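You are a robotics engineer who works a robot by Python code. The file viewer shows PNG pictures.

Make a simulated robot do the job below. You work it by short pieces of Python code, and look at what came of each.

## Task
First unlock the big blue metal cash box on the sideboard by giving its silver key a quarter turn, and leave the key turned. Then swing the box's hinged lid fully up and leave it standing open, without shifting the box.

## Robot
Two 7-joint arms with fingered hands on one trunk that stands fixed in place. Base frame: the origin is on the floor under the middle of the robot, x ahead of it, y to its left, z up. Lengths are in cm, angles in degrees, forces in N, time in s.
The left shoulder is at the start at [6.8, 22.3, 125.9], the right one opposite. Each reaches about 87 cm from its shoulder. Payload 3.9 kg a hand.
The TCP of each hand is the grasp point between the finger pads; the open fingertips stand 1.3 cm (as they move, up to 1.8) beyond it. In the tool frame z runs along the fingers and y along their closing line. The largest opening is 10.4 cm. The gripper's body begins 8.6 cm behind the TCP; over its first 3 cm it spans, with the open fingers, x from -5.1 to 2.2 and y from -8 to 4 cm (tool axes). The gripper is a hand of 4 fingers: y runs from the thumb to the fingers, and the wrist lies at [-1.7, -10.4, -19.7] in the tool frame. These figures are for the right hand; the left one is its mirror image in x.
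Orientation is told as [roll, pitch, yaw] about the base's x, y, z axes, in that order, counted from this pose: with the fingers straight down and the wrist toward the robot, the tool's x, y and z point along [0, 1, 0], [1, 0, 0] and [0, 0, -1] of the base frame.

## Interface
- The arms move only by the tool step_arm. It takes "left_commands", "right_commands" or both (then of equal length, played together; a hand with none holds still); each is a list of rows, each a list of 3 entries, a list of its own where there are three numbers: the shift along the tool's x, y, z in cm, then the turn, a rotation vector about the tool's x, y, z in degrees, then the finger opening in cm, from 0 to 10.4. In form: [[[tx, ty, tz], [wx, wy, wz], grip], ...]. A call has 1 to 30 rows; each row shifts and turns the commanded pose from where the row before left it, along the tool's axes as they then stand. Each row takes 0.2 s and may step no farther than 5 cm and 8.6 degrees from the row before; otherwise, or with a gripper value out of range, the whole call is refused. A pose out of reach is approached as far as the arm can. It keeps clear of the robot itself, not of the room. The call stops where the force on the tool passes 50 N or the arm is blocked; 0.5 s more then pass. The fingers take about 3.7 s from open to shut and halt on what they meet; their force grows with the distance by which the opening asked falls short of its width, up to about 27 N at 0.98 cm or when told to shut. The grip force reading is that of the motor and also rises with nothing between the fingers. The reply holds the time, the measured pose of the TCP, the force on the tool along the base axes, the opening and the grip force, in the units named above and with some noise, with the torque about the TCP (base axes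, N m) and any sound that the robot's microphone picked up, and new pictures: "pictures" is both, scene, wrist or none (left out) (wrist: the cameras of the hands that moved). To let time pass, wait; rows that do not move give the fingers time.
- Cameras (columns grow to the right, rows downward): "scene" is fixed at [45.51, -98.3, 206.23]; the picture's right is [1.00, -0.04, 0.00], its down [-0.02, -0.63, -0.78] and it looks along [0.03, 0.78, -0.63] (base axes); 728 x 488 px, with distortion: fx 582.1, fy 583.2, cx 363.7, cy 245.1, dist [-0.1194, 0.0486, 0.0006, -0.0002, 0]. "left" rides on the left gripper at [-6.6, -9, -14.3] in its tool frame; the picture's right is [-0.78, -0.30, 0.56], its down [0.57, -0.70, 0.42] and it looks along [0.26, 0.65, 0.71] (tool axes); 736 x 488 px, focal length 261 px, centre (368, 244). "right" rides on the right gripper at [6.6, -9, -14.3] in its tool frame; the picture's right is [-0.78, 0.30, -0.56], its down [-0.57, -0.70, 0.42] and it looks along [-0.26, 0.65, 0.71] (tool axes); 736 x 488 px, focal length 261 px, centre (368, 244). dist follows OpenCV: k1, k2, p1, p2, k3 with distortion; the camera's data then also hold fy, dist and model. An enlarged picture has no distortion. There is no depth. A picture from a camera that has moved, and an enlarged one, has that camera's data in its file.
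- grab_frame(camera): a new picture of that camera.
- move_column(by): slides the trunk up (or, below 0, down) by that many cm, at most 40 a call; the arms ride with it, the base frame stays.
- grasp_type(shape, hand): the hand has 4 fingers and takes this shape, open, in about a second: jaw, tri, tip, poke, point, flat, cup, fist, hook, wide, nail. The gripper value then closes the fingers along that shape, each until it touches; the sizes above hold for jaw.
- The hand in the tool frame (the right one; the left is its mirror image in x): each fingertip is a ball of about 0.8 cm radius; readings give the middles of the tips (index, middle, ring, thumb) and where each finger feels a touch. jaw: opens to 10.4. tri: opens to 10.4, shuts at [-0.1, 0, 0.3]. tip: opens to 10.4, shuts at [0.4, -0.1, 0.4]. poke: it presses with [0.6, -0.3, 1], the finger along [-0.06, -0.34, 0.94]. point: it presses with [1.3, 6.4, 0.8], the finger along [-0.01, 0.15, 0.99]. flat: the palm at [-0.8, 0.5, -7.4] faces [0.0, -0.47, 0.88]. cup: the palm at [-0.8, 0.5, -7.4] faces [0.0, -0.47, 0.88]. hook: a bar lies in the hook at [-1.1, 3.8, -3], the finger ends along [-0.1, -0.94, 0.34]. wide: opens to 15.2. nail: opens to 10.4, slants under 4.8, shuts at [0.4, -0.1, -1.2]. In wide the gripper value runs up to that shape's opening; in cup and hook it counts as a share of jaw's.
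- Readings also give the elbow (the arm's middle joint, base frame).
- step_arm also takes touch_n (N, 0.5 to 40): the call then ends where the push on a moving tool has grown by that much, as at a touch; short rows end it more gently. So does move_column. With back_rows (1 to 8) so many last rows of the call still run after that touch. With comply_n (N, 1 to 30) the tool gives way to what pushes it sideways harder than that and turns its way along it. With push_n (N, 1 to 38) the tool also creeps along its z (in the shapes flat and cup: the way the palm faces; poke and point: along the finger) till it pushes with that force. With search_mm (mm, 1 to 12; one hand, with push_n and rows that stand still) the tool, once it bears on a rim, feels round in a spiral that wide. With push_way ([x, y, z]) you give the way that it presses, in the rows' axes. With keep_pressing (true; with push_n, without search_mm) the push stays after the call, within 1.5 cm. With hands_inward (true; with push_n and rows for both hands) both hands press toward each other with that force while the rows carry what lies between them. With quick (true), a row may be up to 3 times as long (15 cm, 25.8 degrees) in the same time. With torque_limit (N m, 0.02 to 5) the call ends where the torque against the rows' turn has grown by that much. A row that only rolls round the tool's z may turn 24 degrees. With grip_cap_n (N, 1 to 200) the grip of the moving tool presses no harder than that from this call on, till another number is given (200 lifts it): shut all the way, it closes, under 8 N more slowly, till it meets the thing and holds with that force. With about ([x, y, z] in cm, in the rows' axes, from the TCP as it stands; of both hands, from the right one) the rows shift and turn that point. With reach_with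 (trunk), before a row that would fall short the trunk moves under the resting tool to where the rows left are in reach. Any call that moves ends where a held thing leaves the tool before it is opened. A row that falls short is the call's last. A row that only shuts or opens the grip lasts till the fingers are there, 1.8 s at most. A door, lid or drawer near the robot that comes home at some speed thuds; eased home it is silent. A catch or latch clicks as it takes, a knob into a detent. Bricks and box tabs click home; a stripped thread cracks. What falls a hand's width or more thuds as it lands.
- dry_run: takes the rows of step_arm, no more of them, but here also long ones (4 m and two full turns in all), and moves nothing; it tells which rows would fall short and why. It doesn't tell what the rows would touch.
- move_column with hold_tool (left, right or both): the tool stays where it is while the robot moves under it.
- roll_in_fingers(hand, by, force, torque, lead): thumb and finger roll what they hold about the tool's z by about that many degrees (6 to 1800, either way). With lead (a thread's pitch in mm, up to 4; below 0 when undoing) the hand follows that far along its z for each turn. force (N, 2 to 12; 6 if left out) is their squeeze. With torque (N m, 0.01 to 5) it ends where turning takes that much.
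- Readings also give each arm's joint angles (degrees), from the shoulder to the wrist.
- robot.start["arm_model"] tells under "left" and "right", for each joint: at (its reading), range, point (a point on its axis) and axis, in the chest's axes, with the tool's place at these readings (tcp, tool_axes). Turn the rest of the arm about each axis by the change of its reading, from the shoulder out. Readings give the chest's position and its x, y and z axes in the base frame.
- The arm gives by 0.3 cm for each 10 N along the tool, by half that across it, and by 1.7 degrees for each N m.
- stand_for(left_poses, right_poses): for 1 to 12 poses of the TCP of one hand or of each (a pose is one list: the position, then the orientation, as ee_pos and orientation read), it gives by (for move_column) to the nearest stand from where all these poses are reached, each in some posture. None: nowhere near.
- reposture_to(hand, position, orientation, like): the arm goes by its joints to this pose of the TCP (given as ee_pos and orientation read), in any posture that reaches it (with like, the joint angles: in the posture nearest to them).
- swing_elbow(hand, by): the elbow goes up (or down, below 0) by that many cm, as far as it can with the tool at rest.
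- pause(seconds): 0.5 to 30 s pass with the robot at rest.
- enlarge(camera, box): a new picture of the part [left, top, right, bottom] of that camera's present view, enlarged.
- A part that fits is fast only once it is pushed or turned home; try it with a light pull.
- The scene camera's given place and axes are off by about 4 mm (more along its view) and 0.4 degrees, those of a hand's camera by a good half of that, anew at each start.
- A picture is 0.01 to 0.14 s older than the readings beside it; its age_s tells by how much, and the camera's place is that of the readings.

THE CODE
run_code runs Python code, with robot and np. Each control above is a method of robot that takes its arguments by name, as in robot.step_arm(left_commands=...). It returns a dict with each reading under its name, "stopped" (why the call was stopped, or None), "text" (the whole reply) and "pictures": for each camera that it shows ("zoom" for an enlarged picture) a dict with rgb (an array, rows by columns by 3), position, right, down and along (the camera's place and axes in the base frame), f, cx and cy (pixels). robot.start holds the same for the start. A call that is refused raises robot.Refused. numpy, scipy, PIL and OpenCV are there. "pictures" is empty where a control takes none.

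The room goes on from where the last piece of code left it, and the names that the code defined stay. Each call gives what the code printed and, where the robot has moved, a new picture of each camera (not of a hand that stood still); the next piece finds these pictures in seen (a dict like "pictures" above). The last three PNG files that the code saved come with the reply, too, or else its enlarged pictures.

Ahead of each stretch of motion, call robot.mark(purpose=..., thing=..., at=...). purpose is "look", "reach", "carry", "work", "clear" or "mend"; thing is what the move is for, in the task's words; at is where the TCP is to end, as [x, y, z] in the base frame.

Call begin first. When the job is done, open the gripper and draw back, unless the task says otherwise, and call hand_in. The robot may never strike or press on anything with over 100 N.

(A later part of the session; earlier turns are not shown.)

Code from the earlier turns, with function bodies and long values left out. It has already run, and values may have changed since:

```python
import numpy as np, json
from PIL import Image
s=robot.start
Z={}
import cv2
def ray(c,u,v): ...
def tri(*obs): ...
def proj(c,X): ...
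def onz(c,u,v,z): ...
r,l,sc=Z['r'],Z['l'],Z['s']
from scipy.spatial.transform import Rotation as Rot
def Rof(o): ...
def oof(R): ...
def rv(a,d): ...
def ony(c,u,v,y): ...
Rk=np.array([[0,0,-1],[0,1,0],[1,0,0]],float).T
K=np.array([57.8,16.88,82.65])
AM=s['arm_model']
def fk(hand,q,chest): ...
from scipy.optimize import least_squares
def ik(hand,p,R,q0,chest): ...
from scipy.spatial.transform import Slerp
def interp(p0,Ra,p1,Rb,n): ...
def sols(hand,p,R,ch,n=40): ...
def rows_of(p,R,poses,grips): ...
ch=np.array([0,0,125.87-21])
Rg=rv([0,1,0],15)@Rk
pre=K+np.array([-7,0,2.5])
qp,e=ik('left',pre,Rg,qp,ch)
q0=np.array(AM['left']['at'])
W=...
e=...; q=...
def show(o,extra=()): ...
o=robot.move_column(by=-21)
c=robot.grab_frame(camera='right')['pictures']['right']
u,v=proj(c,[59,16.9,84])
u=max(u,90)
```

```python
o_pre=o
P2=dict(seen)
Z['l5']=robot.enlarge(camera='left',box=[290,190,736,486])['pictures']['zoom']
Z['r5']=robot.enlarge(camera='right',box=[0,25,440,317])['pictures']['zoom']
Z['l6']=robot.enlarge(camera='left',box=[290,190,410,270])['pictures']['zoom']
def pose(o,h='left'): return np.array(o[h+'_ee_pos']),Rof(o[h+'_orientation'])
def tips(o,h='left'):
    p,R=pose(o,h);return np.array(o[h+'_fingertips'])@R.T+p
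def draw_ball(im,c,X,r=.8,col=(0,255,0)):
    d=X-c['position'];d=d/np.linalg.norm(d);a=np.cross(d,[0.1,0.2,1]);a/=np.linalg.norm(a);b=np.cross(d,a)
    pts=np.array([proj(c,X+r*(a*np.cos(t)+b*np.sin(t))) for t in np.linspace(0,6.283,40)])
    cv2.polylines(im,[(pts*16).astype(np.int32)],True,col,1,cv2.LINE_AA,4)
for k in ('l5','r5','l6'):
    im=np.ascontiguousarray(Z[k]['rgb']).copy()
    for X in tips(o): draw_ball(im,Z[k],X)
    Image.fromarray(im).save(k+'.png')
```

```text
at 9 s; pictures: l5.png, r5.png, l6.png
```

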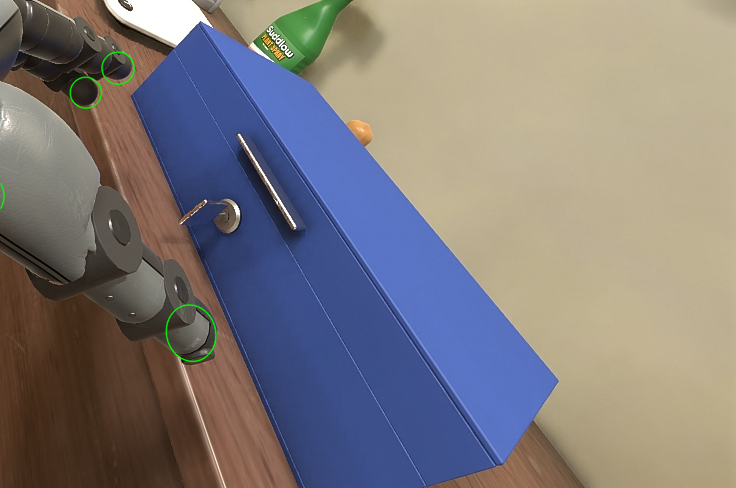

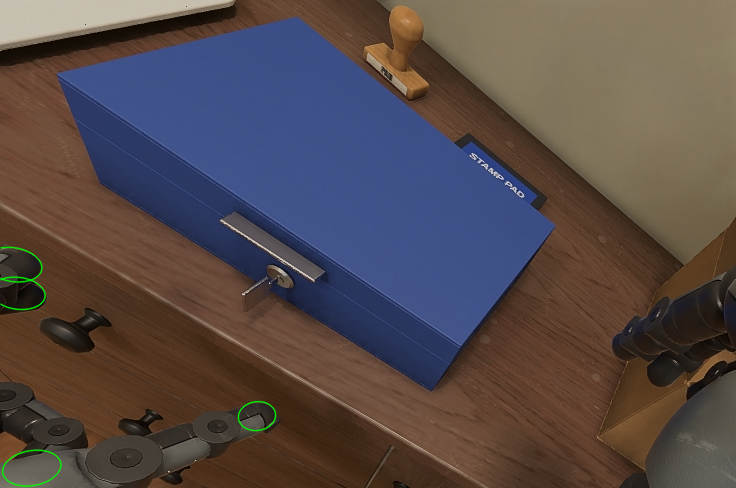

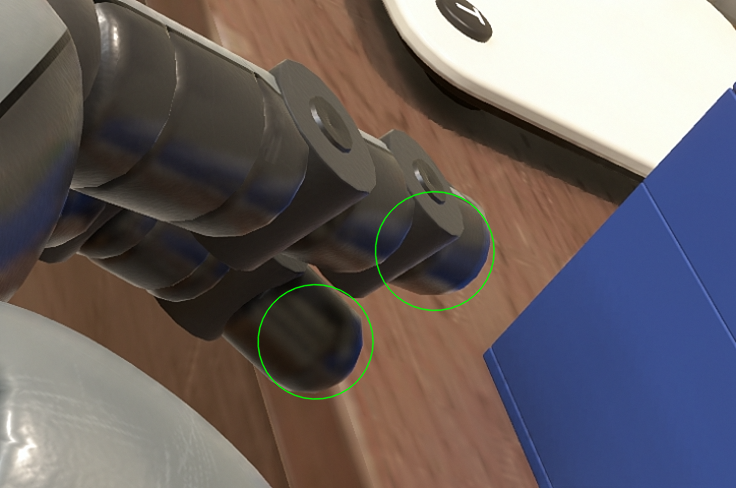

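```python
obs={
'lipFL':[('r',211,186),('l',258,258),('s',177,178),('l3',385,75),('l4',385,149),('r4',254,106)],
'lipFR':[('r',431,309),('l',455,134),('s',184,249),('l3',440,395),('l4',523,381),('r4',482,253)],
'kTO':[('r',261,344),('l',412,287),('s',144,244),('l3',254,289),('l4',303,314),('r4',308,285)],
'kTI':[('r',319,291),('l',362,248),('s',176,243),('l3',339,279),('l4',358,321),('r4',367,245)],
'kBO':[('r',264,372),('l',412,321),('s',144,268),('l3',203,331),('l4',239,366),('r4',312,327)],
'tFL':[('r2',73,181),('l2',233,412),('s',185,52),('l5',202,21),('r5',58,74)],
'tFR':[('r2',507,433),('l2',634,152),('s',218,355),('l5',503,464),('r5',462,346)],
'tBL':[('r2',323,33),('l2',106,268),('s',451,48),('l5',311,83),('r5',297,16)],
'tBR':[('r2',644,257),('l2',409,42),('l5',559,381),('r5',555,226)],
'bFL':[('r2',102,255),('l2',257,462),('l5',131,96),('l4',120,54),('r5',101,184),('l6',484,355)],
'bFR':[('r2',485,471),('l2',616,240),('s',211,448),('r5',432,391)],
'sFL':[('r2',83,208),('l2',242,431),('l6',643,183),('r5',75,118)],
'sFR':[('r2',499,447),('l2',627,184),('s',216,388),('l5',425,485),('r5',451,364)]}
def corr(c,e):
    c=dict(c);A=np.array([c['right'],c['down'],c['along']]).T
    c['position']=np.array(c['position'])+A@e[:3];B=A@Rot.from_rotvec(e[3:],degrees=True).as_matrix()
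    c['right'],c['down'],c['along']=B.T;return c
names='x0 y0 yaw W D zb zs zt lipd lipw lipz ko ki kz kh'.split()
m0=np.array([60.5,16.9,0,25,17,79.5,85.1,87.7,1.1,6,86.4,3.2,1.3,82.65,2.2])
def model(m):
    x0,y0,yaw,W,D,zb,zs,zt,ld,lw,lz,ko,ki,kz,kh=m
    L={'lipFL':(-ld,lw/2,lz),'lipFR':(-ld,-lw/2,lz),'kTO':(-ko,0,kz+kh/2),'kTI':(-ki,0,kz+kh/2),'kBO':(-ko,0,kz-kh/2),'tFL':(0,W/2,zt),'tFR':(0,-W/2,zt),'tBL':(D,W/2,zt),'tBR':(D,-W/2,zt),'bFL':(0,W/2,zb),'bFR':(0,-W/2,zb),'sFL':(0,W/2,zs),'sFR':(0,-W/2,zs)}
    R=rv([0,0,1],yaw);return {k:R@np.array(v)+[x0,y0,0] for k,v in L.items()}
T=tips(o_pre)
known=[('l6',431,244,T[0]),('l6',309,338,T[1]),('r5',258,416,T[3])]
def res(x):
    M=model(x[:15]);E={'l':x[15:21],'r':x[21:27],'s':x[27:33]};out=[]
    C={k:corr(c,E[k[0]]) for k,c in Z.items() if k[0] in 'lrs'}
    for n,ol in obs.items():
        for k,u,v in ol:
            p,d=ray(C[k],u,v);out+=list(np.cross(M[n]-p,d)/.06)
    for k,u,v,X in known:
        p,d=ray(C[k],u,v);out+=list(np.cross(X-p,d)/.07)
    for k,sp,sr in (('l',.15,.2),('r',.15,.2),('s',.4,.35)): out+=list(E[k][:3]/sp)+list(E[k][3:]/sr)
    return np.array(out)
f=least_squares(res,np.r_[m0,np.zeros(18)],loss='soft_l1')
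print(dict(zip(names,f.x[:15].round(2))));print(f.x[15:].reshape(3,6),np.sqrt(np.mean(f.fun**2)))
print(np.sqrt(np.diag(np.linalg.inv(f.jac.T@f.jac)))[:15])
E={'l':f.x[15:21],'r':f.x[21:27],'s':f.x[27:33]};m=dict(zip(names,f.x[:15]))
for k,u,v in (('l3',80,20),('l3',106,470),('r4',10,236),('r4',410,480),('l5',222,485)): print(onz(corr(Z[k],E[k[0]]),u,v,m['zb']))
```

```text
{'x0': np.float64(60.3), 'y0': np.float64(17.06), 'yaw': np.float64(0.05), 'W': np.float64(24.95), 'D': np.float64(16.67), 'zb': np.float64(80.08), 'zs': np.float64(85.38), 'zt': np.float64(88.2), 'lipd': np.float64(1.15), 'lipw': np.float64(5.87), 'lipz': np.float64(86.67), 'ko': np.float64(3.22), 'ki': np.float64(1.32), 'kz': np.float64(83.02), 'kh': np.float64(2.1)}
[[ 0.03  0.03 -0.08 -0.05  0.07  0.11]
 [ 0.15 -0.03  0.15  0.1  -0.55  0.06]
 [ 0.13  0.17 -0.61  0.14 -0.22 -0.67]] 0.5716804518503903
[0.06 0.07 0.1  0.05 0.05 0.09 0.09 0.08 0.03 0.04 0.09 0.03 0.04 0.09 0.06]
[55.73 24.38 80.08]
[55.77 15.44 80.08]
[55.75 24.   80.08]
[55.51 13.08 80.08]
[55.67  6.8  80.08]
at 9 s; pictures: none, as the robot has not moved
```

```python
KB=np.array([58.05,17.06,83.0])
G=KB-Rg@np.array([0.18,0,0.35]);print(G)
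robot.mark(purpose='reach',thing='silver key',at=G.tolist())
p,R=pose(o)
n=12;ts=np.linspace(0,1,n+1)[1:];ss=ts*ts*(3-2*ts)
S=Slerp([0,1],Rot.from_matrix([R,Rg]))
poses=[(p+(G-p)*t,S(t).as_matrix()) for t in ss]
o=robot.step_arm(left_commands=rows_of(p,R,poses,np.maximum(2.4,10.4-8*ts*1.15)),touch_n=4);show(o)
print(tips(o))
def zoom(cam,X,w=120):
    c=robot.grab_frame(camera=cam)['pictures'][cam];u,v=proj(c,X);h=w*2/3
    H,Wd=c['rgb'].shape[:2]
    u=np.clip(u,w/2,Wd-w/2);v=np.clip(v,h/2,H-h/2)
    return corr(robot.enlarge(camera=cam,box=[int(u-w/2),int(v-h/2),int(u+w/2),int(v+h/2)])['pictures']['zoom'],E[cam[0]])
a=zoom('left',KB,180);b=zoom('right',KB,150)
```

```text
[57.76 17.06 83.26]
stopped None
clock 12.6
left_ee_pos [57.77, 17.05, 83.19]
left_orientation [-75.1, 0.0, 90.0]
left_wrist_force [-0.1, 0.4, 0.9]
left_ft_torque [-0.03, 0.01, -0.01]
left_gripper_width 2.41
left_gripper_force 0.1
left_fingertips [[-0.96, 1.99, 0.38], [1.09, 2.01, 0.42], [3.04, -0.71, -5.4], [0.05, -2.04, 0.28]]
left_joint angles [14.1, 27.4, -34.4, 123.8, 134.6, 95.2, -33.8]
chest position [0.01, -0.07, 104.83]
left joints allow a turn about the tool's z of [190.0, -70.0]
[[58.38 19.04 84.02]
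 [57.9  19.06 82.03]
 [51.77 16.34 81.64]
 [58.03 15.01 83.07]]
at 13 s; pictures: scene, left, 040_zoom.png, 042_zoom.png
```

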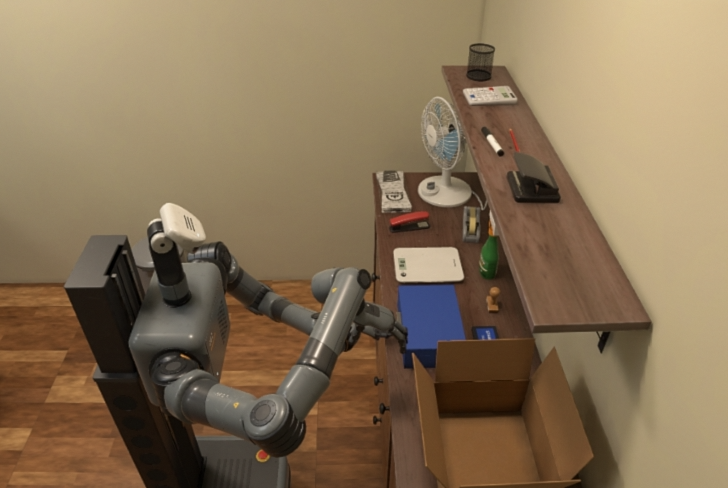

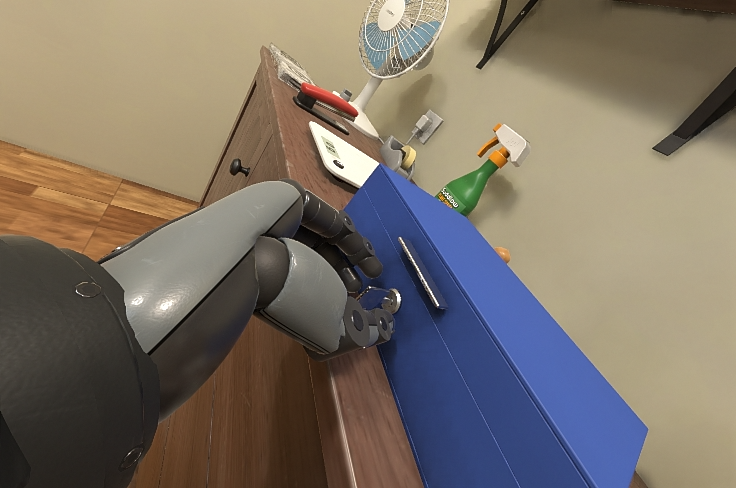

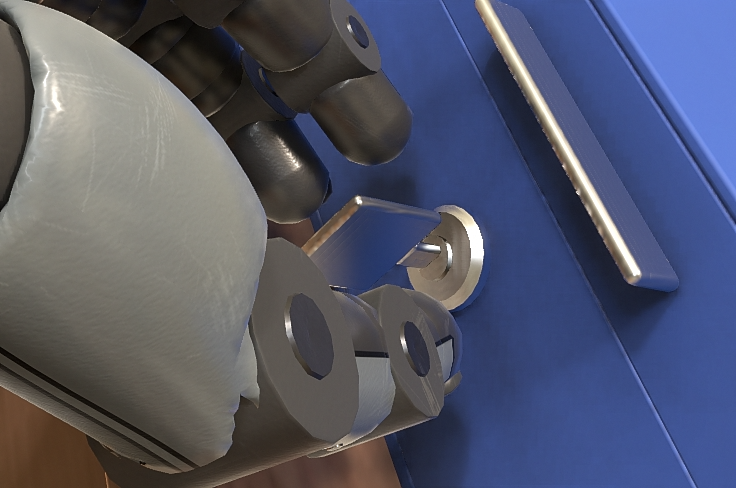

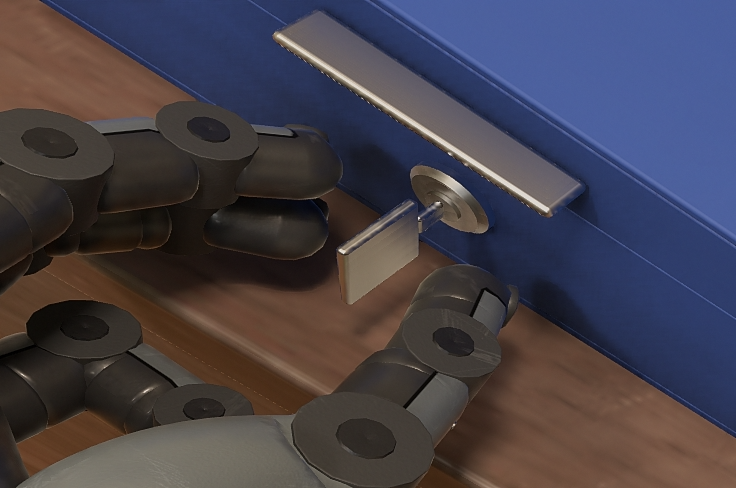

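```python
p,R=pose(o)
for n,ua,ub in (('kTO',(357,200),(343,250)),('kTI',(441,214),(412,201)),('idx',(366,118),(297,165)),('mid',(284,178),(288,222)),('th ip',(417,348),(454,342)),('th mcp',(310,335),(366,437))):
    X,e=tri((a,*ua),(b,*ub));print(n,X,e,R.T@(X-p))
```

```text
kTO [57.21 17.17 83.84] [0.03, 0.03] [-0.48  0.12 -0.71]
kTI [58.96 17.08 84.05] [0.01, 0.01] [-1.14  0.03  0.93]
idx [58.26 19.15 83.88] [0.08, 0.08] [-0.79  2.1   0.3 ]
mid [57.99 19.32 81.75] [0.09, 0.09] [1.34 2.27 0.59]
th ip [56.47 14.05 84.5 ] [0.0, 0.0] [-0.93 -3.   -1.59]
th mcp [53.41 13.32 85.61] [0.0, 0.0] [-1.22 -3.73 -4.84]
at 13 s; pictures: none, as the robot has not moved
```

```python
KA=np.array([57.95,17.08,82.99])
Rg2=rv([0,0,1],-17)@Rg
G2=KA-Rg2@np.array([0.15,0,0.37]);print(G2)
robot.mark(purpose='reach',thing='silver key',at=G2.tolist())
poses=interp(G,Rg,G2,Rg2,4)
rows=rows_of(G,Rg,poses,[2.4,2.1,1.8,1.5])+[[[0,0,0],[0,0,0],0]]*4
o=robot.step_arm(left_commands=rows,grip_cap_n=18);show(o)
print(tips(o))
a=zoom('left',KB,180);b=zoom('right',KB,150)
```

```text
[57.65 17.17 83.23]
stopped None
clock 15.6
left_ee_pos [57.63, 17.2, 83.16]
left_orientation [-75.1, -0.2, 73.0]
left_wrist_force [1.4, 3.1, -0.8]
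left_ft_torque [0.03, 0.01, 0.13]
left_gripper_width 0.2
left_gripper_force 18.3
left_fingertips [[-0.63, 0.53, 0.32], [1.13, 0.46, 0.31], [2.98, -0.7, -6.21], [-0.03, -0.83, 0.24]]
left_joint angles [7.8, 39.5, -28.5, 130.3, 149.4, 76.9, -33.8]
chest position [0.03, -0.03, 104.83]
left_mean force [1.44, 2.6, -0.08]
left_touch [[-0.84, 0.09, 0.47], [1.11, -0.01, 0.53], None, [0.0, -0.3, 0.0]]
right_mean force [0.05, 0.1, 0.04]
left joints allow a turn about the tool's z of [360.0, -50.0]
[[58.24 17.57 83.69]
 [57.77 17.64 81.99]
 [50.95 18.51 81.87]
 [57.62 16.34 83.12]]
at 16 s; pictures: scene, left, 046_zoom.png, 048_zoom.png
```

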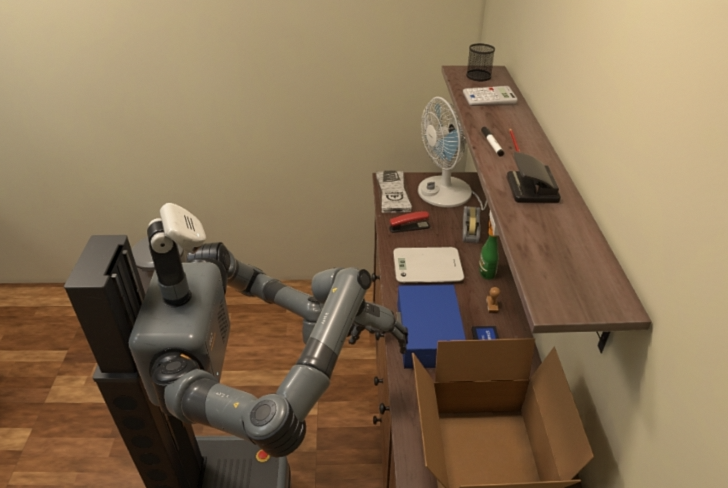

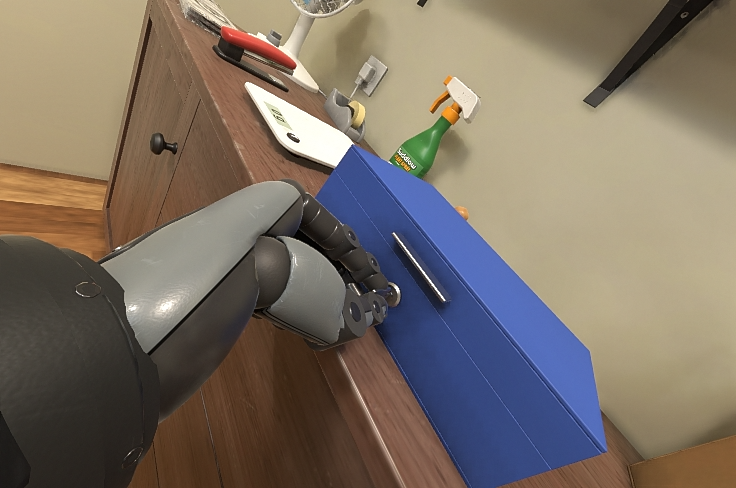

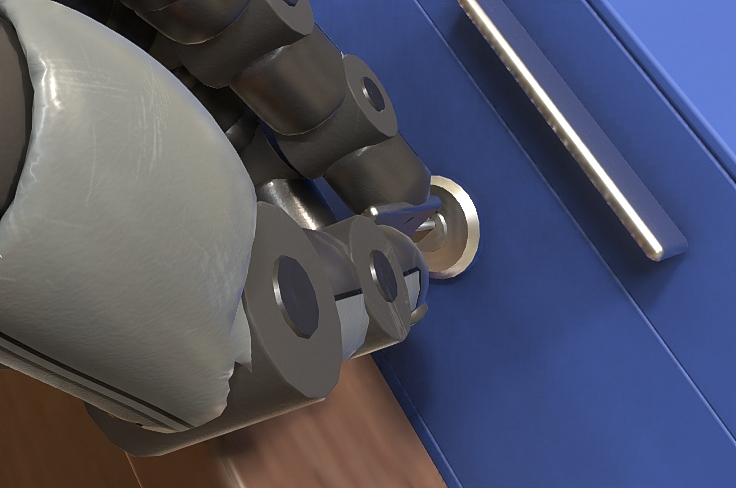

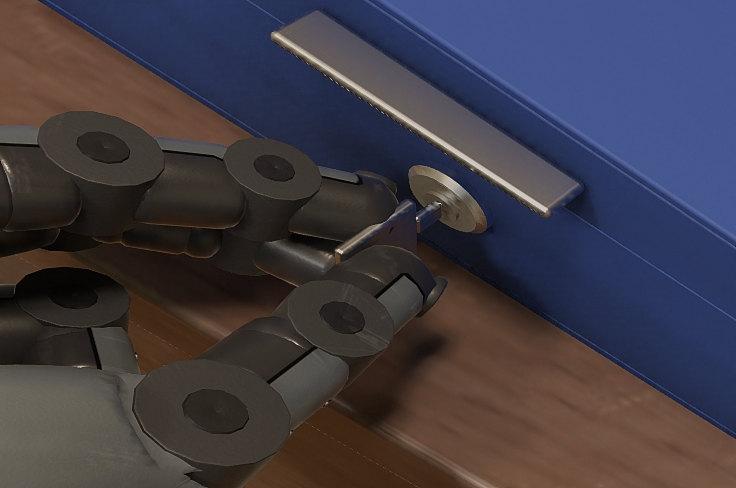

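```python
AX=np.array([57.95,17.05,82.97])
G3=G2+np.array([0.02,0.04,0])
def keypose(a):
    Q=rv([1,0,0],a);return AX+Q@(G3-AX),Q@Rg2
robot.mark(purpose='work',thing='silver key',at=keypose(90)[0].tolist())
poses=[keypose(t) for t in (3,7,12,17,22,27,32,37,42)]
o=robot.step_arm(left_commands=rows_of(G2,Rg2,poses,0),torque_limit=0.2);show(o)
print(tips(o),Rot.from_matrix(pose(o)[1]@Rg2.T).as_rotvec(degrees=True))
a=zoom('left',KB,180);b=zoom('right',KB,150)
```

```text
stopped None
clock 17.8
left_ee_pos [57.56, 17.12, 83.16]
left_orientation [-60.5, -39.9, 68.0]
left_wrist_force [0.8, 2.0, 2.1]
left_ft_torque [-0.04, -0.07, 0.11]
left_gripper_width 0.13
left_gripper_force 17.5
left_fingertips [[-0.63, 0.53, 0.32], [0.99, 0.39, 0.31], [3.01, -0.48, -6.41], [-0.03, -0.83, 0.24]]
left_joint angles [16.1, 45.5, -43.5, 127.8, 130.5, 84.2, -58.0]
chest position [0.01, 0.01, 104.89]
left_touch [[-0.79, 0.05, 0.49], [0.88, -0.09, 0.53], None, [0.12, -0.37, 0.01]]
left joints allow a turn about the tool's z of [140.0, -120.0]
[[58.16 17.04 83.8 ]
 [57.71 18.08 82.63]
 [50.75 19.1  83.26]
 [57.55 16.5  82.56]] [42.04 -0.14  0.27]
at 18 s; pictures: scene, left, 052_zoom.png, 054_zoom.png
```

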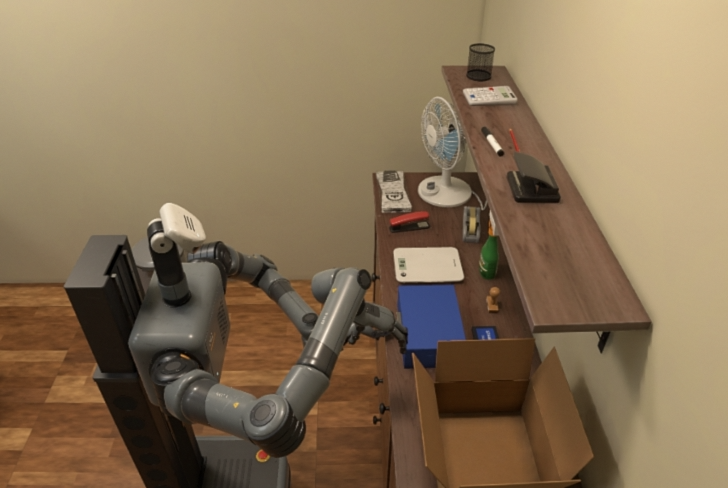

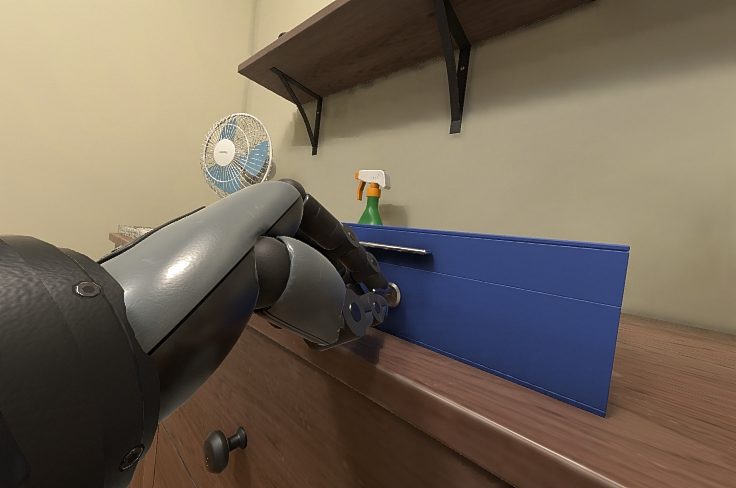

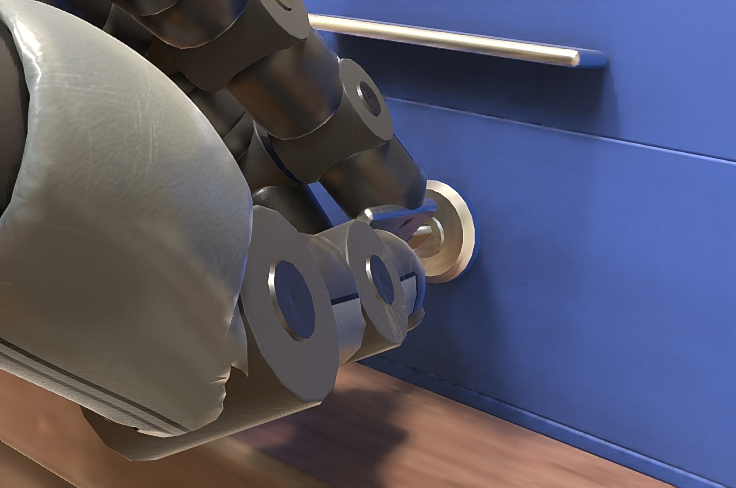

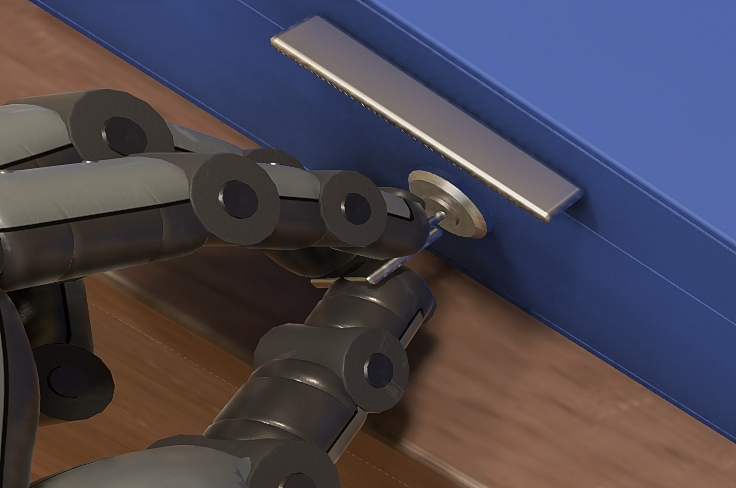

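```python
poses=[keypose(t) for t in (47,53,59,65,71,76,80,84,87,90,92,94)]
o=robot.step_arm(left_commands=rows_of(*keypose(42),poses,0),torque_limit=0.16);show(o)
print(tips(o),Rot.from_matrix(pose(o)[1]@Rg2.T).as_rotvec(degrees=True))
a=zoom('left',KB,180);b=zoom('right',KB,150)
MM=model(f.x[:15])
for k in ('lipFL','lipFR'): print(k,proj(a,MM[k]),proj(b,MM[k]))
```

```text
stopped None
clock 20.7
left_ee_pos [57.61, 16.83, 83.23]
left_orientation [29.1, -72.9, -13.4]
left_wrist_force [-0.6, 0.6, 3.4]
left_ft_torque [-0.05, -0.09, 0.01]
left_gripper_width 0.14
left_gripper_force 17.6
left_fingertips [[-0.63, 0.53, 0.32], [0.99, 0.39, 0.31], [2.98, -0.39, -6.42], [-0.03, -0.83, 0.24]]
left_joint angles [24.0, 53.3, -59.0, 124.5, 113.7, 81.6, -91.4]
chest position [-0.0, 0.0, 104.91]
left_touch [[-0.81, 0.15, 0.54], [0.96, -0.06, 0.48], None, [0.1, -0.41, -0.02]]
left joints allow a turn about the tool's z of [80.0, -160.0]
[[58.21 16.28 83.56]
 [57.76 17.84 83.66]
 [50.82 17.92 84.93]
 [57.6  16.92 82.37]] [94.11 -0.24  0.37]
lipFL [223.26 183.41] [275.18  35.09]
lipFR [387.45 -22.65] [548.55 213.06]
at 21 s; pictures: scene, left, 058_zoom.png, 060_zoom.png
```

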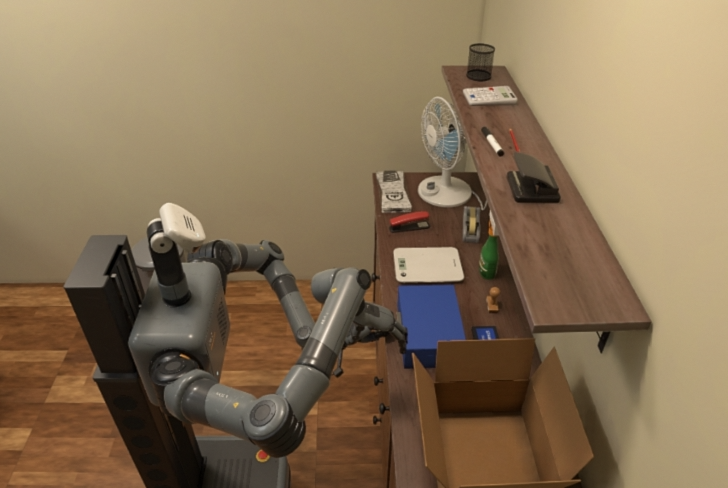

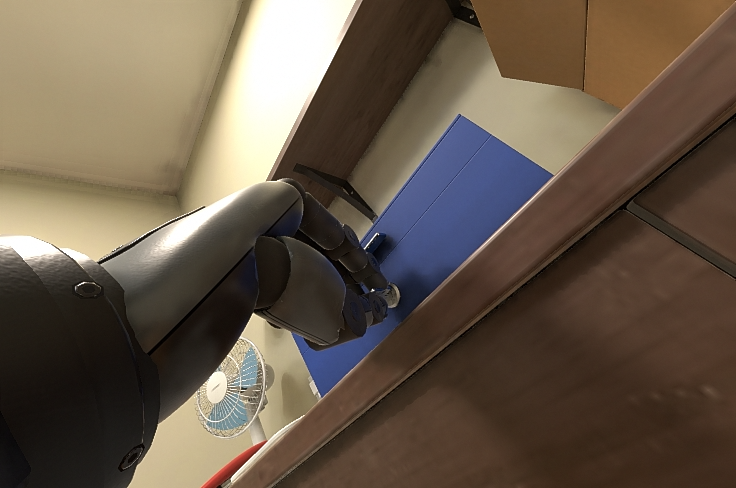

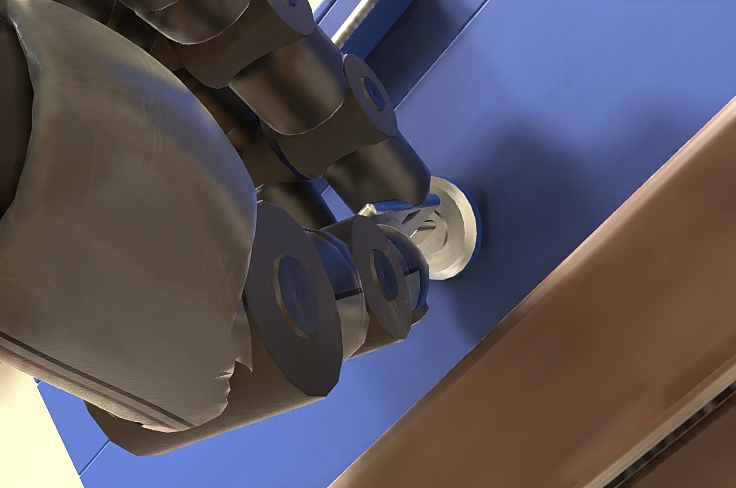

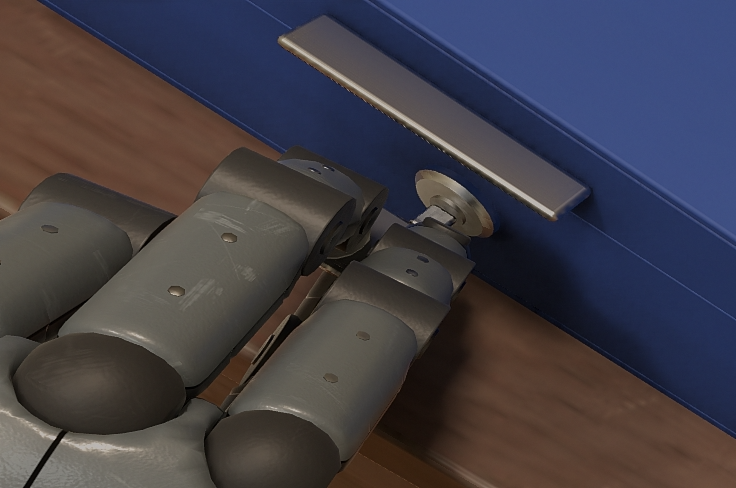

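```python
def overlay(c,name,MM,edges=(('tFL','tFR'),('tFR','tBR'),('tBR','tBL'),('tBL','tFL'),('bFL','bFR'),('bFL','tFL'),('bFR','tFR'))):
    im=np.ascontiguousarray(c['rgb']).copy()
    for k,X in MM.items():
        u=proj(c,X);cv2.circle(im,tuple((u*16).astype(int).tolist()),48,(0,255,0),1,cv2.LINE_AA,4)
    Image.fromarray(im).save(name)
def shift_at(A,B,u,v,w=14,sr=14):
    A=A['rgb'].astype(np.float32);B=B['rgb'].astype(np.float32)
    t=A[v-w:v+w,u-w:u+w];S=B[v-w-sr:v+w+sr,u-w-sr:u+w+sr]
    r_=cv2.matchTemplate(S,t,cv2.TM_CCOEFF_NORMED);r_=cv2.resize(r_,None,fx=5,fy=5,interpolation=cv2.INTER_CUBIC)
    _,mx,_,loc=cv2.minMaxLoc(r_);return (np.array(loc)-2)/5-sr,round(mx,2)
sn=robot.enlarge(camera='scene',box=[360,275,510,375])['pictures']['zoom']
for n,u,v in (('FL',185,52),('BL',451,48),('bFR',211,448),('stamp',622,180),('pad',540,248)): print(n,shift_at(sc,sn,u,v))
rn=robot.enlarge(camera='right',box=[0,25,440,317])['pictures']['zoom']
for n,u,v in (('FL',58,74),('BR',555,226),('bFR',432,391),('stamp',415,90),('pad',500,180)): print(n,shift_at(Z['r5'],rn,u,v))
```

```text
FL (array([0., 0.]), 0.99)
BL (array([-0.2,  0.2]), 1.0)
bFR (array([0.4, 0.2]), 0.99)
stamp (array([ 0. , -0.2]), 0.99)
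pad (array([0., 0.]), 1.0)
FL (array([-0.6, -0.2]), 1.0)
BR (array([0.4, 0.2]), 0.99)
bFR (array([0.4, 0.4]), 0.99)
stamp (array([ 0. , -0.2]), 0.99)
pad (array([0.2, 0. ]), 0.99)
at 21 s; pictures: 062_zoom.png, 063_zoom.png
```

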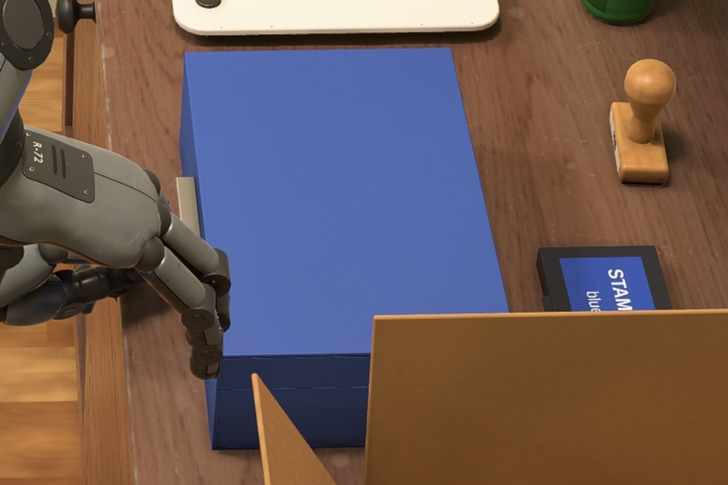

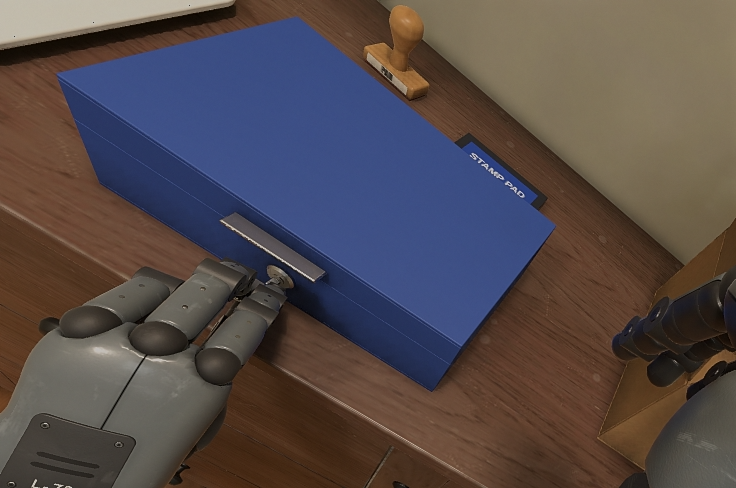

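```python
pc,Rc=keypose(94)
Rlift=keypose(90)[1]
def thumb_t(g): return np.array([0.04,-(g/2+0.83),0.26])
TH0=np.array([59.1,17.06,85.25])
gl=4.4
endp=TH0-Rlift@thumb_t(gl);print(endp)
robot.mark(purpose='clear',thing='silver key',at=(pc+[-2.4,0,0.4]).tolist())
poses=[(pc+[0,0,0.05],Rc),(pc+[0,0,0.12],Rc),(pc+[0,0,0.15],Rc),(pc+[-0.4,0,0.15],Rc),(pc+[-1.2,0,0.15],Rc),(pc+[-2.0,0,0.25],Rc),(pc+[-2.4,0,0.6],Rc)]
o=robot.step_arm(left_commands=rows_of(pc,Rc,poses,1.3));show(o)
pc,Rc=poses[-1]
print(tips(o))
a=zoom('left',KB,180);b=zoom('right',KB,150)
```

```text
[59.76 16.95 88.22]
stopped None
clock 23.2
left_ee_pos [55.09, 16.63, 83.7]
left_orientation [28.4, -72.5, -12.8]
left_wrist_force [-0.1, -0.3, 0.0]
left_ft_torque [-0.02, 0.0, 0.01]
left_gripper_width 1.18
left_gripper_force 0.1
left_fingertips [[-0.83, 1.46, 0.38], [1.04, 1.41, 0.45], [2.92, -0.67, -5.44], [-0.01, -1.48, 0.29]]
left_joint angles [21.6, 55.0, -59.3, 129.4, 112.6, 83.4, -93.2]
chest position [0.02, 0.0, 104.92]
left joints allow a turn about the tool's z of [80.0, -160.0]
[[56.07 15.84 84.87]
 [55.66 17.66 85.07]
 [49.15 17.96 84.92]
 [54.93 16.8  82.21]]
at 23 s; pictures: scene, left, 066_zoom.png, 068_zoom.png
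```

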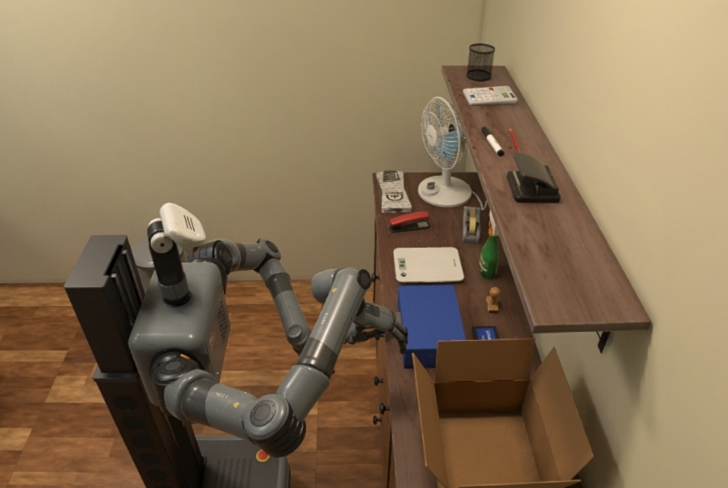

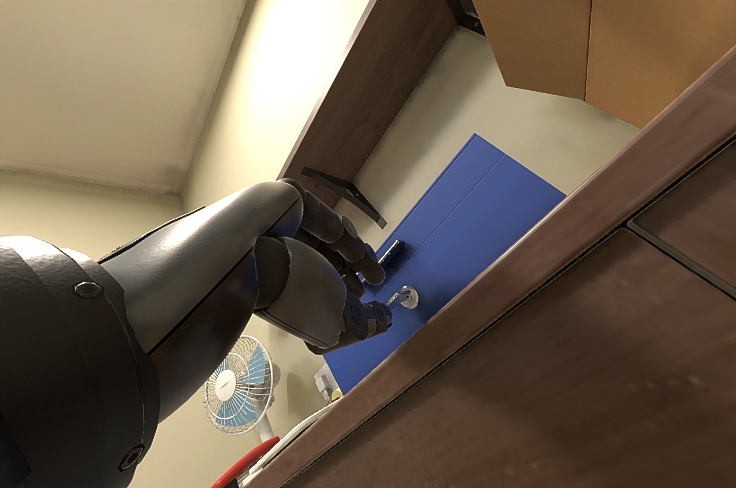

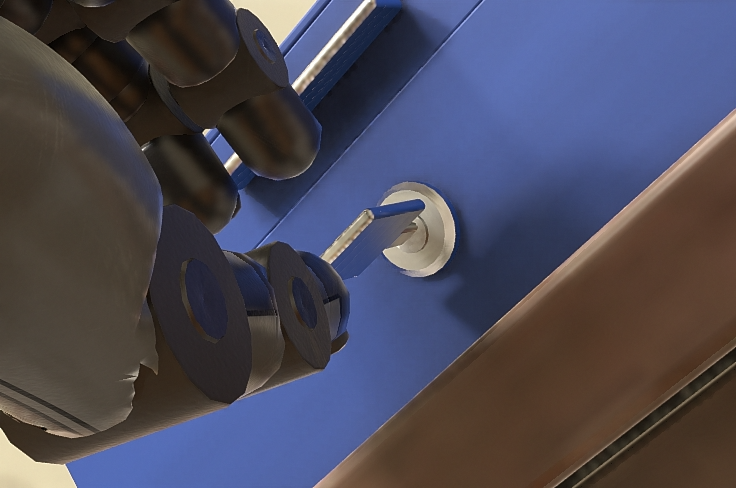

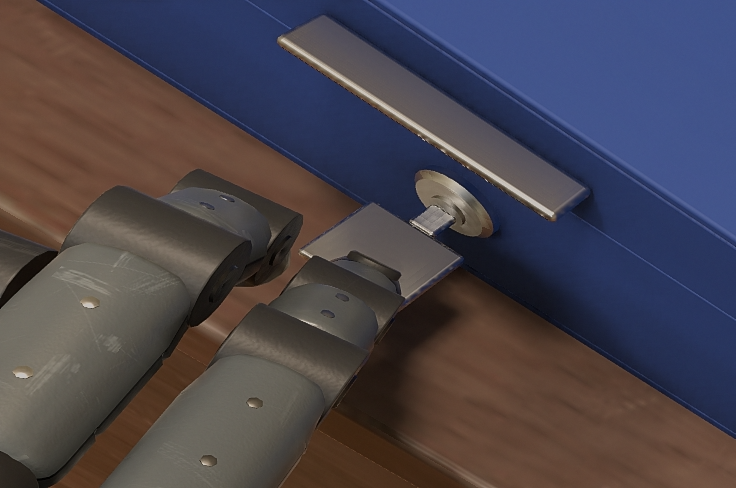

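```python
def onx(c,u,v,x):
    p,d=ray(c,u,v);return p+d*(x-p[0])/d[0]
A1,A2=onx(b,373,202,59.05),onx(b,464,257,59.05);d=A2-A1;print(A1,A2,np.degrees(np.arctan2(-d[1],d[2])))
A1,A2=onx(a,322,256,57.05),onx(a,365,209,57.05);d=A2-A1;print(A1,A2,np.degrees(np.arctan2(-d[1],d[2])))
A1,A2=onx(a,257,247,60.3),onx(a,481,1,60.3);d=A2-A1;print('seam',A1,A2,np.degrees(np.arctan2(-d[1],d[2])))
print('lip under back',onx(a,400,12,60.3),onx(a,245,187,60.3),'lip under front',onx(a,377,7,59.1),onx(a,230,176,59.1))
```

```text
[59.05 18.05 82.91] [59.05 15.91 83.01] 87.22795127960913
[57.05 17.42 83.1 ] [57.05 16.11 83.13] 88.72685465962302
seam [60.3  20.8  85.41] [60.3  12.94 85.43] 89.83997708287991
lip under back [60.3  14.39 86.6 ] [60.3  20.13 86.63] lip under front [59.1  14.24 86.51] [59.1  19.48 86.54]
at 23 s; pictures: none, as the robot has not moved
```

```python
TH0=np.array([59.1,17.06,85.4]);endp=TH0-Rlift@thumb_t(gl)
robot.mark(purpose='reach',thing="cash box's lid",at=endp.tolist())
ctrl=np.array([pc,pc+[0,0,4.2],endp+[-4.2,0,-0.1],endp])
def bez(c,t): return (1-t)**3*c[0]+3*t*(1-t)**2*c[1]+3*t*t*(1-t)*c[2]+t**3*c[3]
n=13;ts=np.linspace(0,1,n+1)[1:];ss=0.35*ts+0.65*ts*ts*(3-2*ts)
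S=Slerp([0,1],Rot.from_matrix([Rc,Rlift]))
poses=[(bez(ctrl,t),S(min(1,t)).as_matrix()) for t in ss]
gs=np.interp(ts,[0,0.1,0.65,1],[1.3,1.3,gl,gl])
for (p,R),g in zip(poses,gs): print(p+R@thumb_t(g),g)
o=robot.step_arm(left_commands=rows_of(pc,Rc,poses,gs),touch_n=3);show(o)
pc,Rc=poses[-1]
print(tips(o))
a=zoom('left',TH0,180);b=zoom('right',TH0,150)
```

```text
[55.06 16.98 82.7 ] 1.3
[55.03 16.99 83.19] 1.6034965034965036
[55.  17.  83.7] 2.037062937062937
[55.01 17.02 84.2 ] 2.4706293706293705
[55.09 17.04 84.61] 2.9041958041958043
[55.27 17.05 84.92] 3.337762237762238
[55.57 17.07 85.09] 3.771328671328672
[56.01 17.08 85.15] 4.2048951048951055
[56.59 17.08 85.22] 4.4
[57.29 17.08 85.31] 4.4
[58.   17.08 85.36] 4.4
[58.64 17.07 85.39] 4.4
[59.1  17.06 85.4 ] 4.4
stopped None
clock 26.9
left_ee_pos [59.6, 16.91, 88.25]
left_orientation [15.7, -72.8, -0.6]
left_wrist_force [-0.2, -0.1, 0.5]
left_ft_torque [-0.03, 0.0, 0.0]
left_gripper_width 4.31
left_gripper_force 0.0
left_fingertips [[-0.87, 3.09, 0.34], [1.1, 2.99, 0.43], [2.92, -0.67, -5.44], [0.09, -3.21, 0.29]]
left_joint angles [27.0, 54.9, -51.8, 128.3, 123.8, 79.9, -94.2]
chest position [0.03, 0.0, 104.89]
left joints allow a turn about the tool's z of [70.0, -150.0]
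[[61.04 16.15 91.04]
 [60.61 18.07 91.07]
 [53.66 18.31 89.39]
 [58.9  17.08 85.11]]
at 27 s; pictures: scene, left, 072_zoom.png, 074_zoom.png
```

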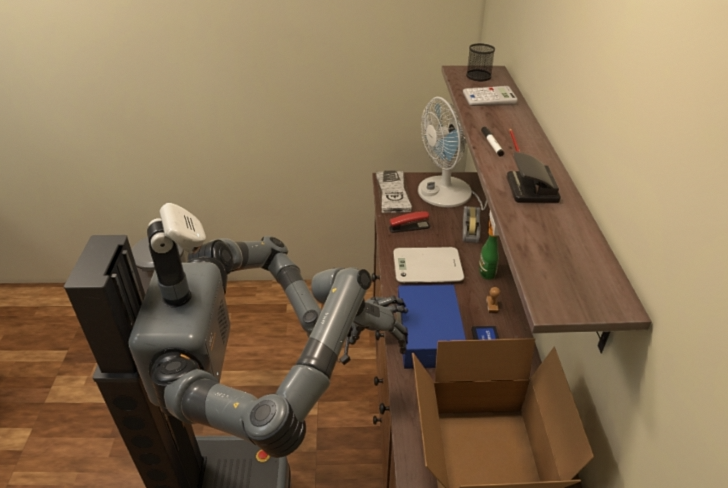

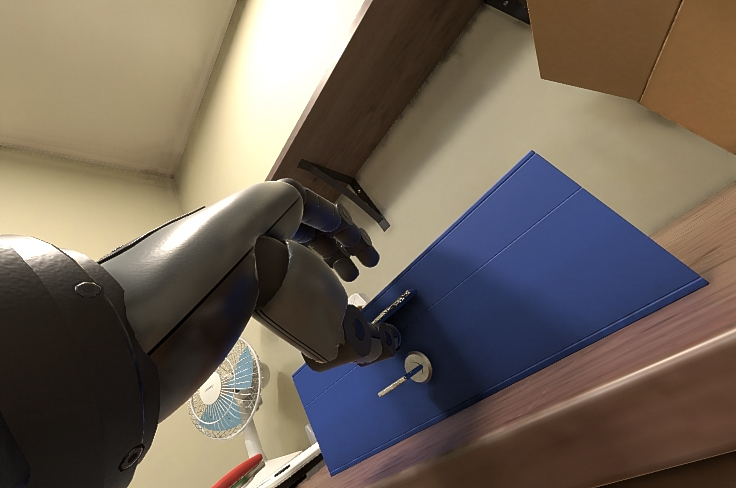

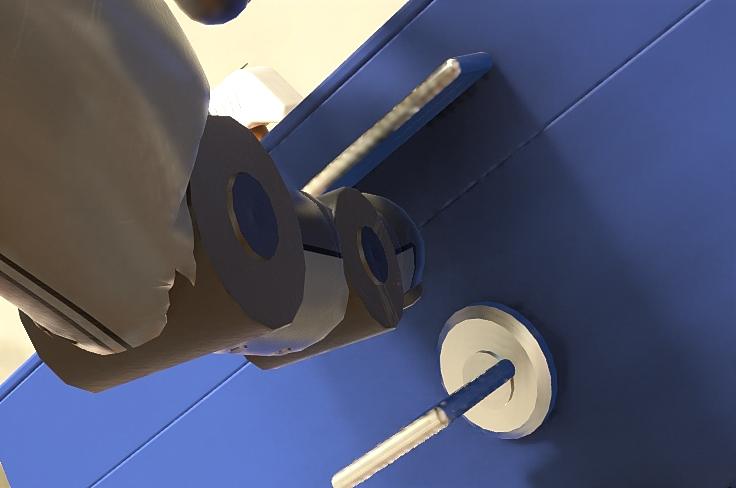

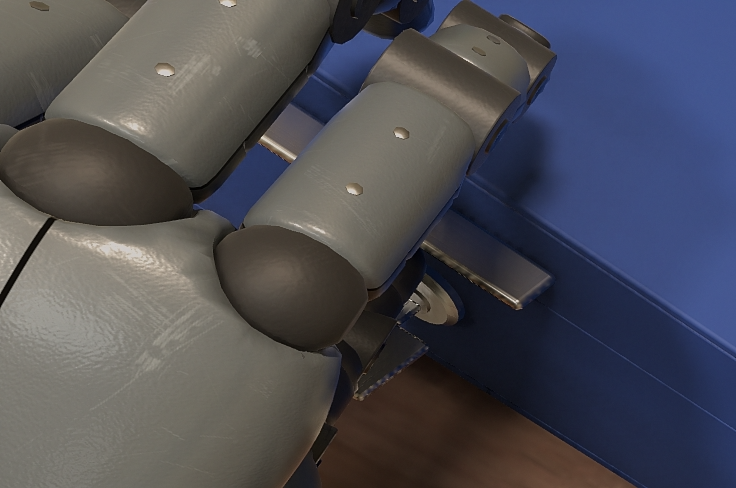

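```python
H=np.array([77.05,17.06,85.4]);TT=np.array([0.09,-3.21,0.29]);OFF=np.array([0.12,0,0.08])
def lidpose(th,rad=17.8,nrm=0.35):
    X=H+rv([0,1,0],th)@np.array([-rad,0,nrm])
    R=rv([0,1,0],0.33*max(th,0))@Rlift@rv([0,1,0],-10*min(max(th,0)/80,1))
    return X-R@TT+OFF,R
print(lidpose(80)[1][:,2])
d=robot.dry_run(left_commands=rows_of(pc,Rc,[lidpose(t) for t in range(0,121,5)],gl));print(d['text'])
ths=[-1,0,1,2.5,4.5,7,9.5,12,15,18,21,24,27,30,32,34]
poses=[lidpose(t) for t in ths]
robot.mark(purpose='work',thing="cash box's lid",at=lidpose(100)[0].tolist())
o=robot.step_arm(left_commands=rows_of(pc,Rc,poses,gl),touch_n=7);show(o)
pc,Rc=poses[-1]
print(tips(o),pc)
a=zoom('left',tips(o)[3],180);b=zoom('scene',[68,17,90],150)
```

```text
[ 0.72  0.09 -0.68]
left hand would fall short: row 10, 11, 12, 13, 14, 16, 18, 23 (row 10: joint 5 at its end (1 is at the shoulder); short by 1.1 cm and 1.0 degrees; another posture of the arm reaches the last pose; with reach_with the robot looks for a place from which the rows are in reach)
left fingertips at the last pose, as now bent (base frame): [[91.6, 16.1, 103.9], [91.5, 18.1, 104.0], [85.1, 19.5, 107.0], [86.4, 17.0, 100.7]]
stopped None
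clock 32.1
left_ee_pos [63.71, 16.9, 98.54]
left_orientation [10.9, -61.6, 0.2]
left_wrist_force [-0.4, -0.3, -0.7]
left_ft_torque [0.03, 0.02, 0.02]
left_gripper_width 4.4
left_gripper_force 0.0
left_fingertips [[-0.87, 3.09, 0.34], [1.1, 2.99, 0.43], [2.92, -0.67, -5.44], [-0.01, -3.0, 0.31]]
left_joint angles [39.7, 61.8, -35.4, 129.3, 163.2, 72.9, -108.2]
chest position [0.03, 0.01, 104.87]
left_touch [None, None, None, [0.03, -2.23, 0.3]]
left joints allow a turn about the tool's z of [0.0, -80.0]
[[ 65.62  16.12 101.02]
 [ 65.32  18.07 101.07]
 [ 58.2   18.72 100.75]
 [ 62.55  16.94  95.76]] [63.89 16.92 98.68]
at 32 s; pictures: scene, left, 079_zoom.png, 081_zoom.png
```

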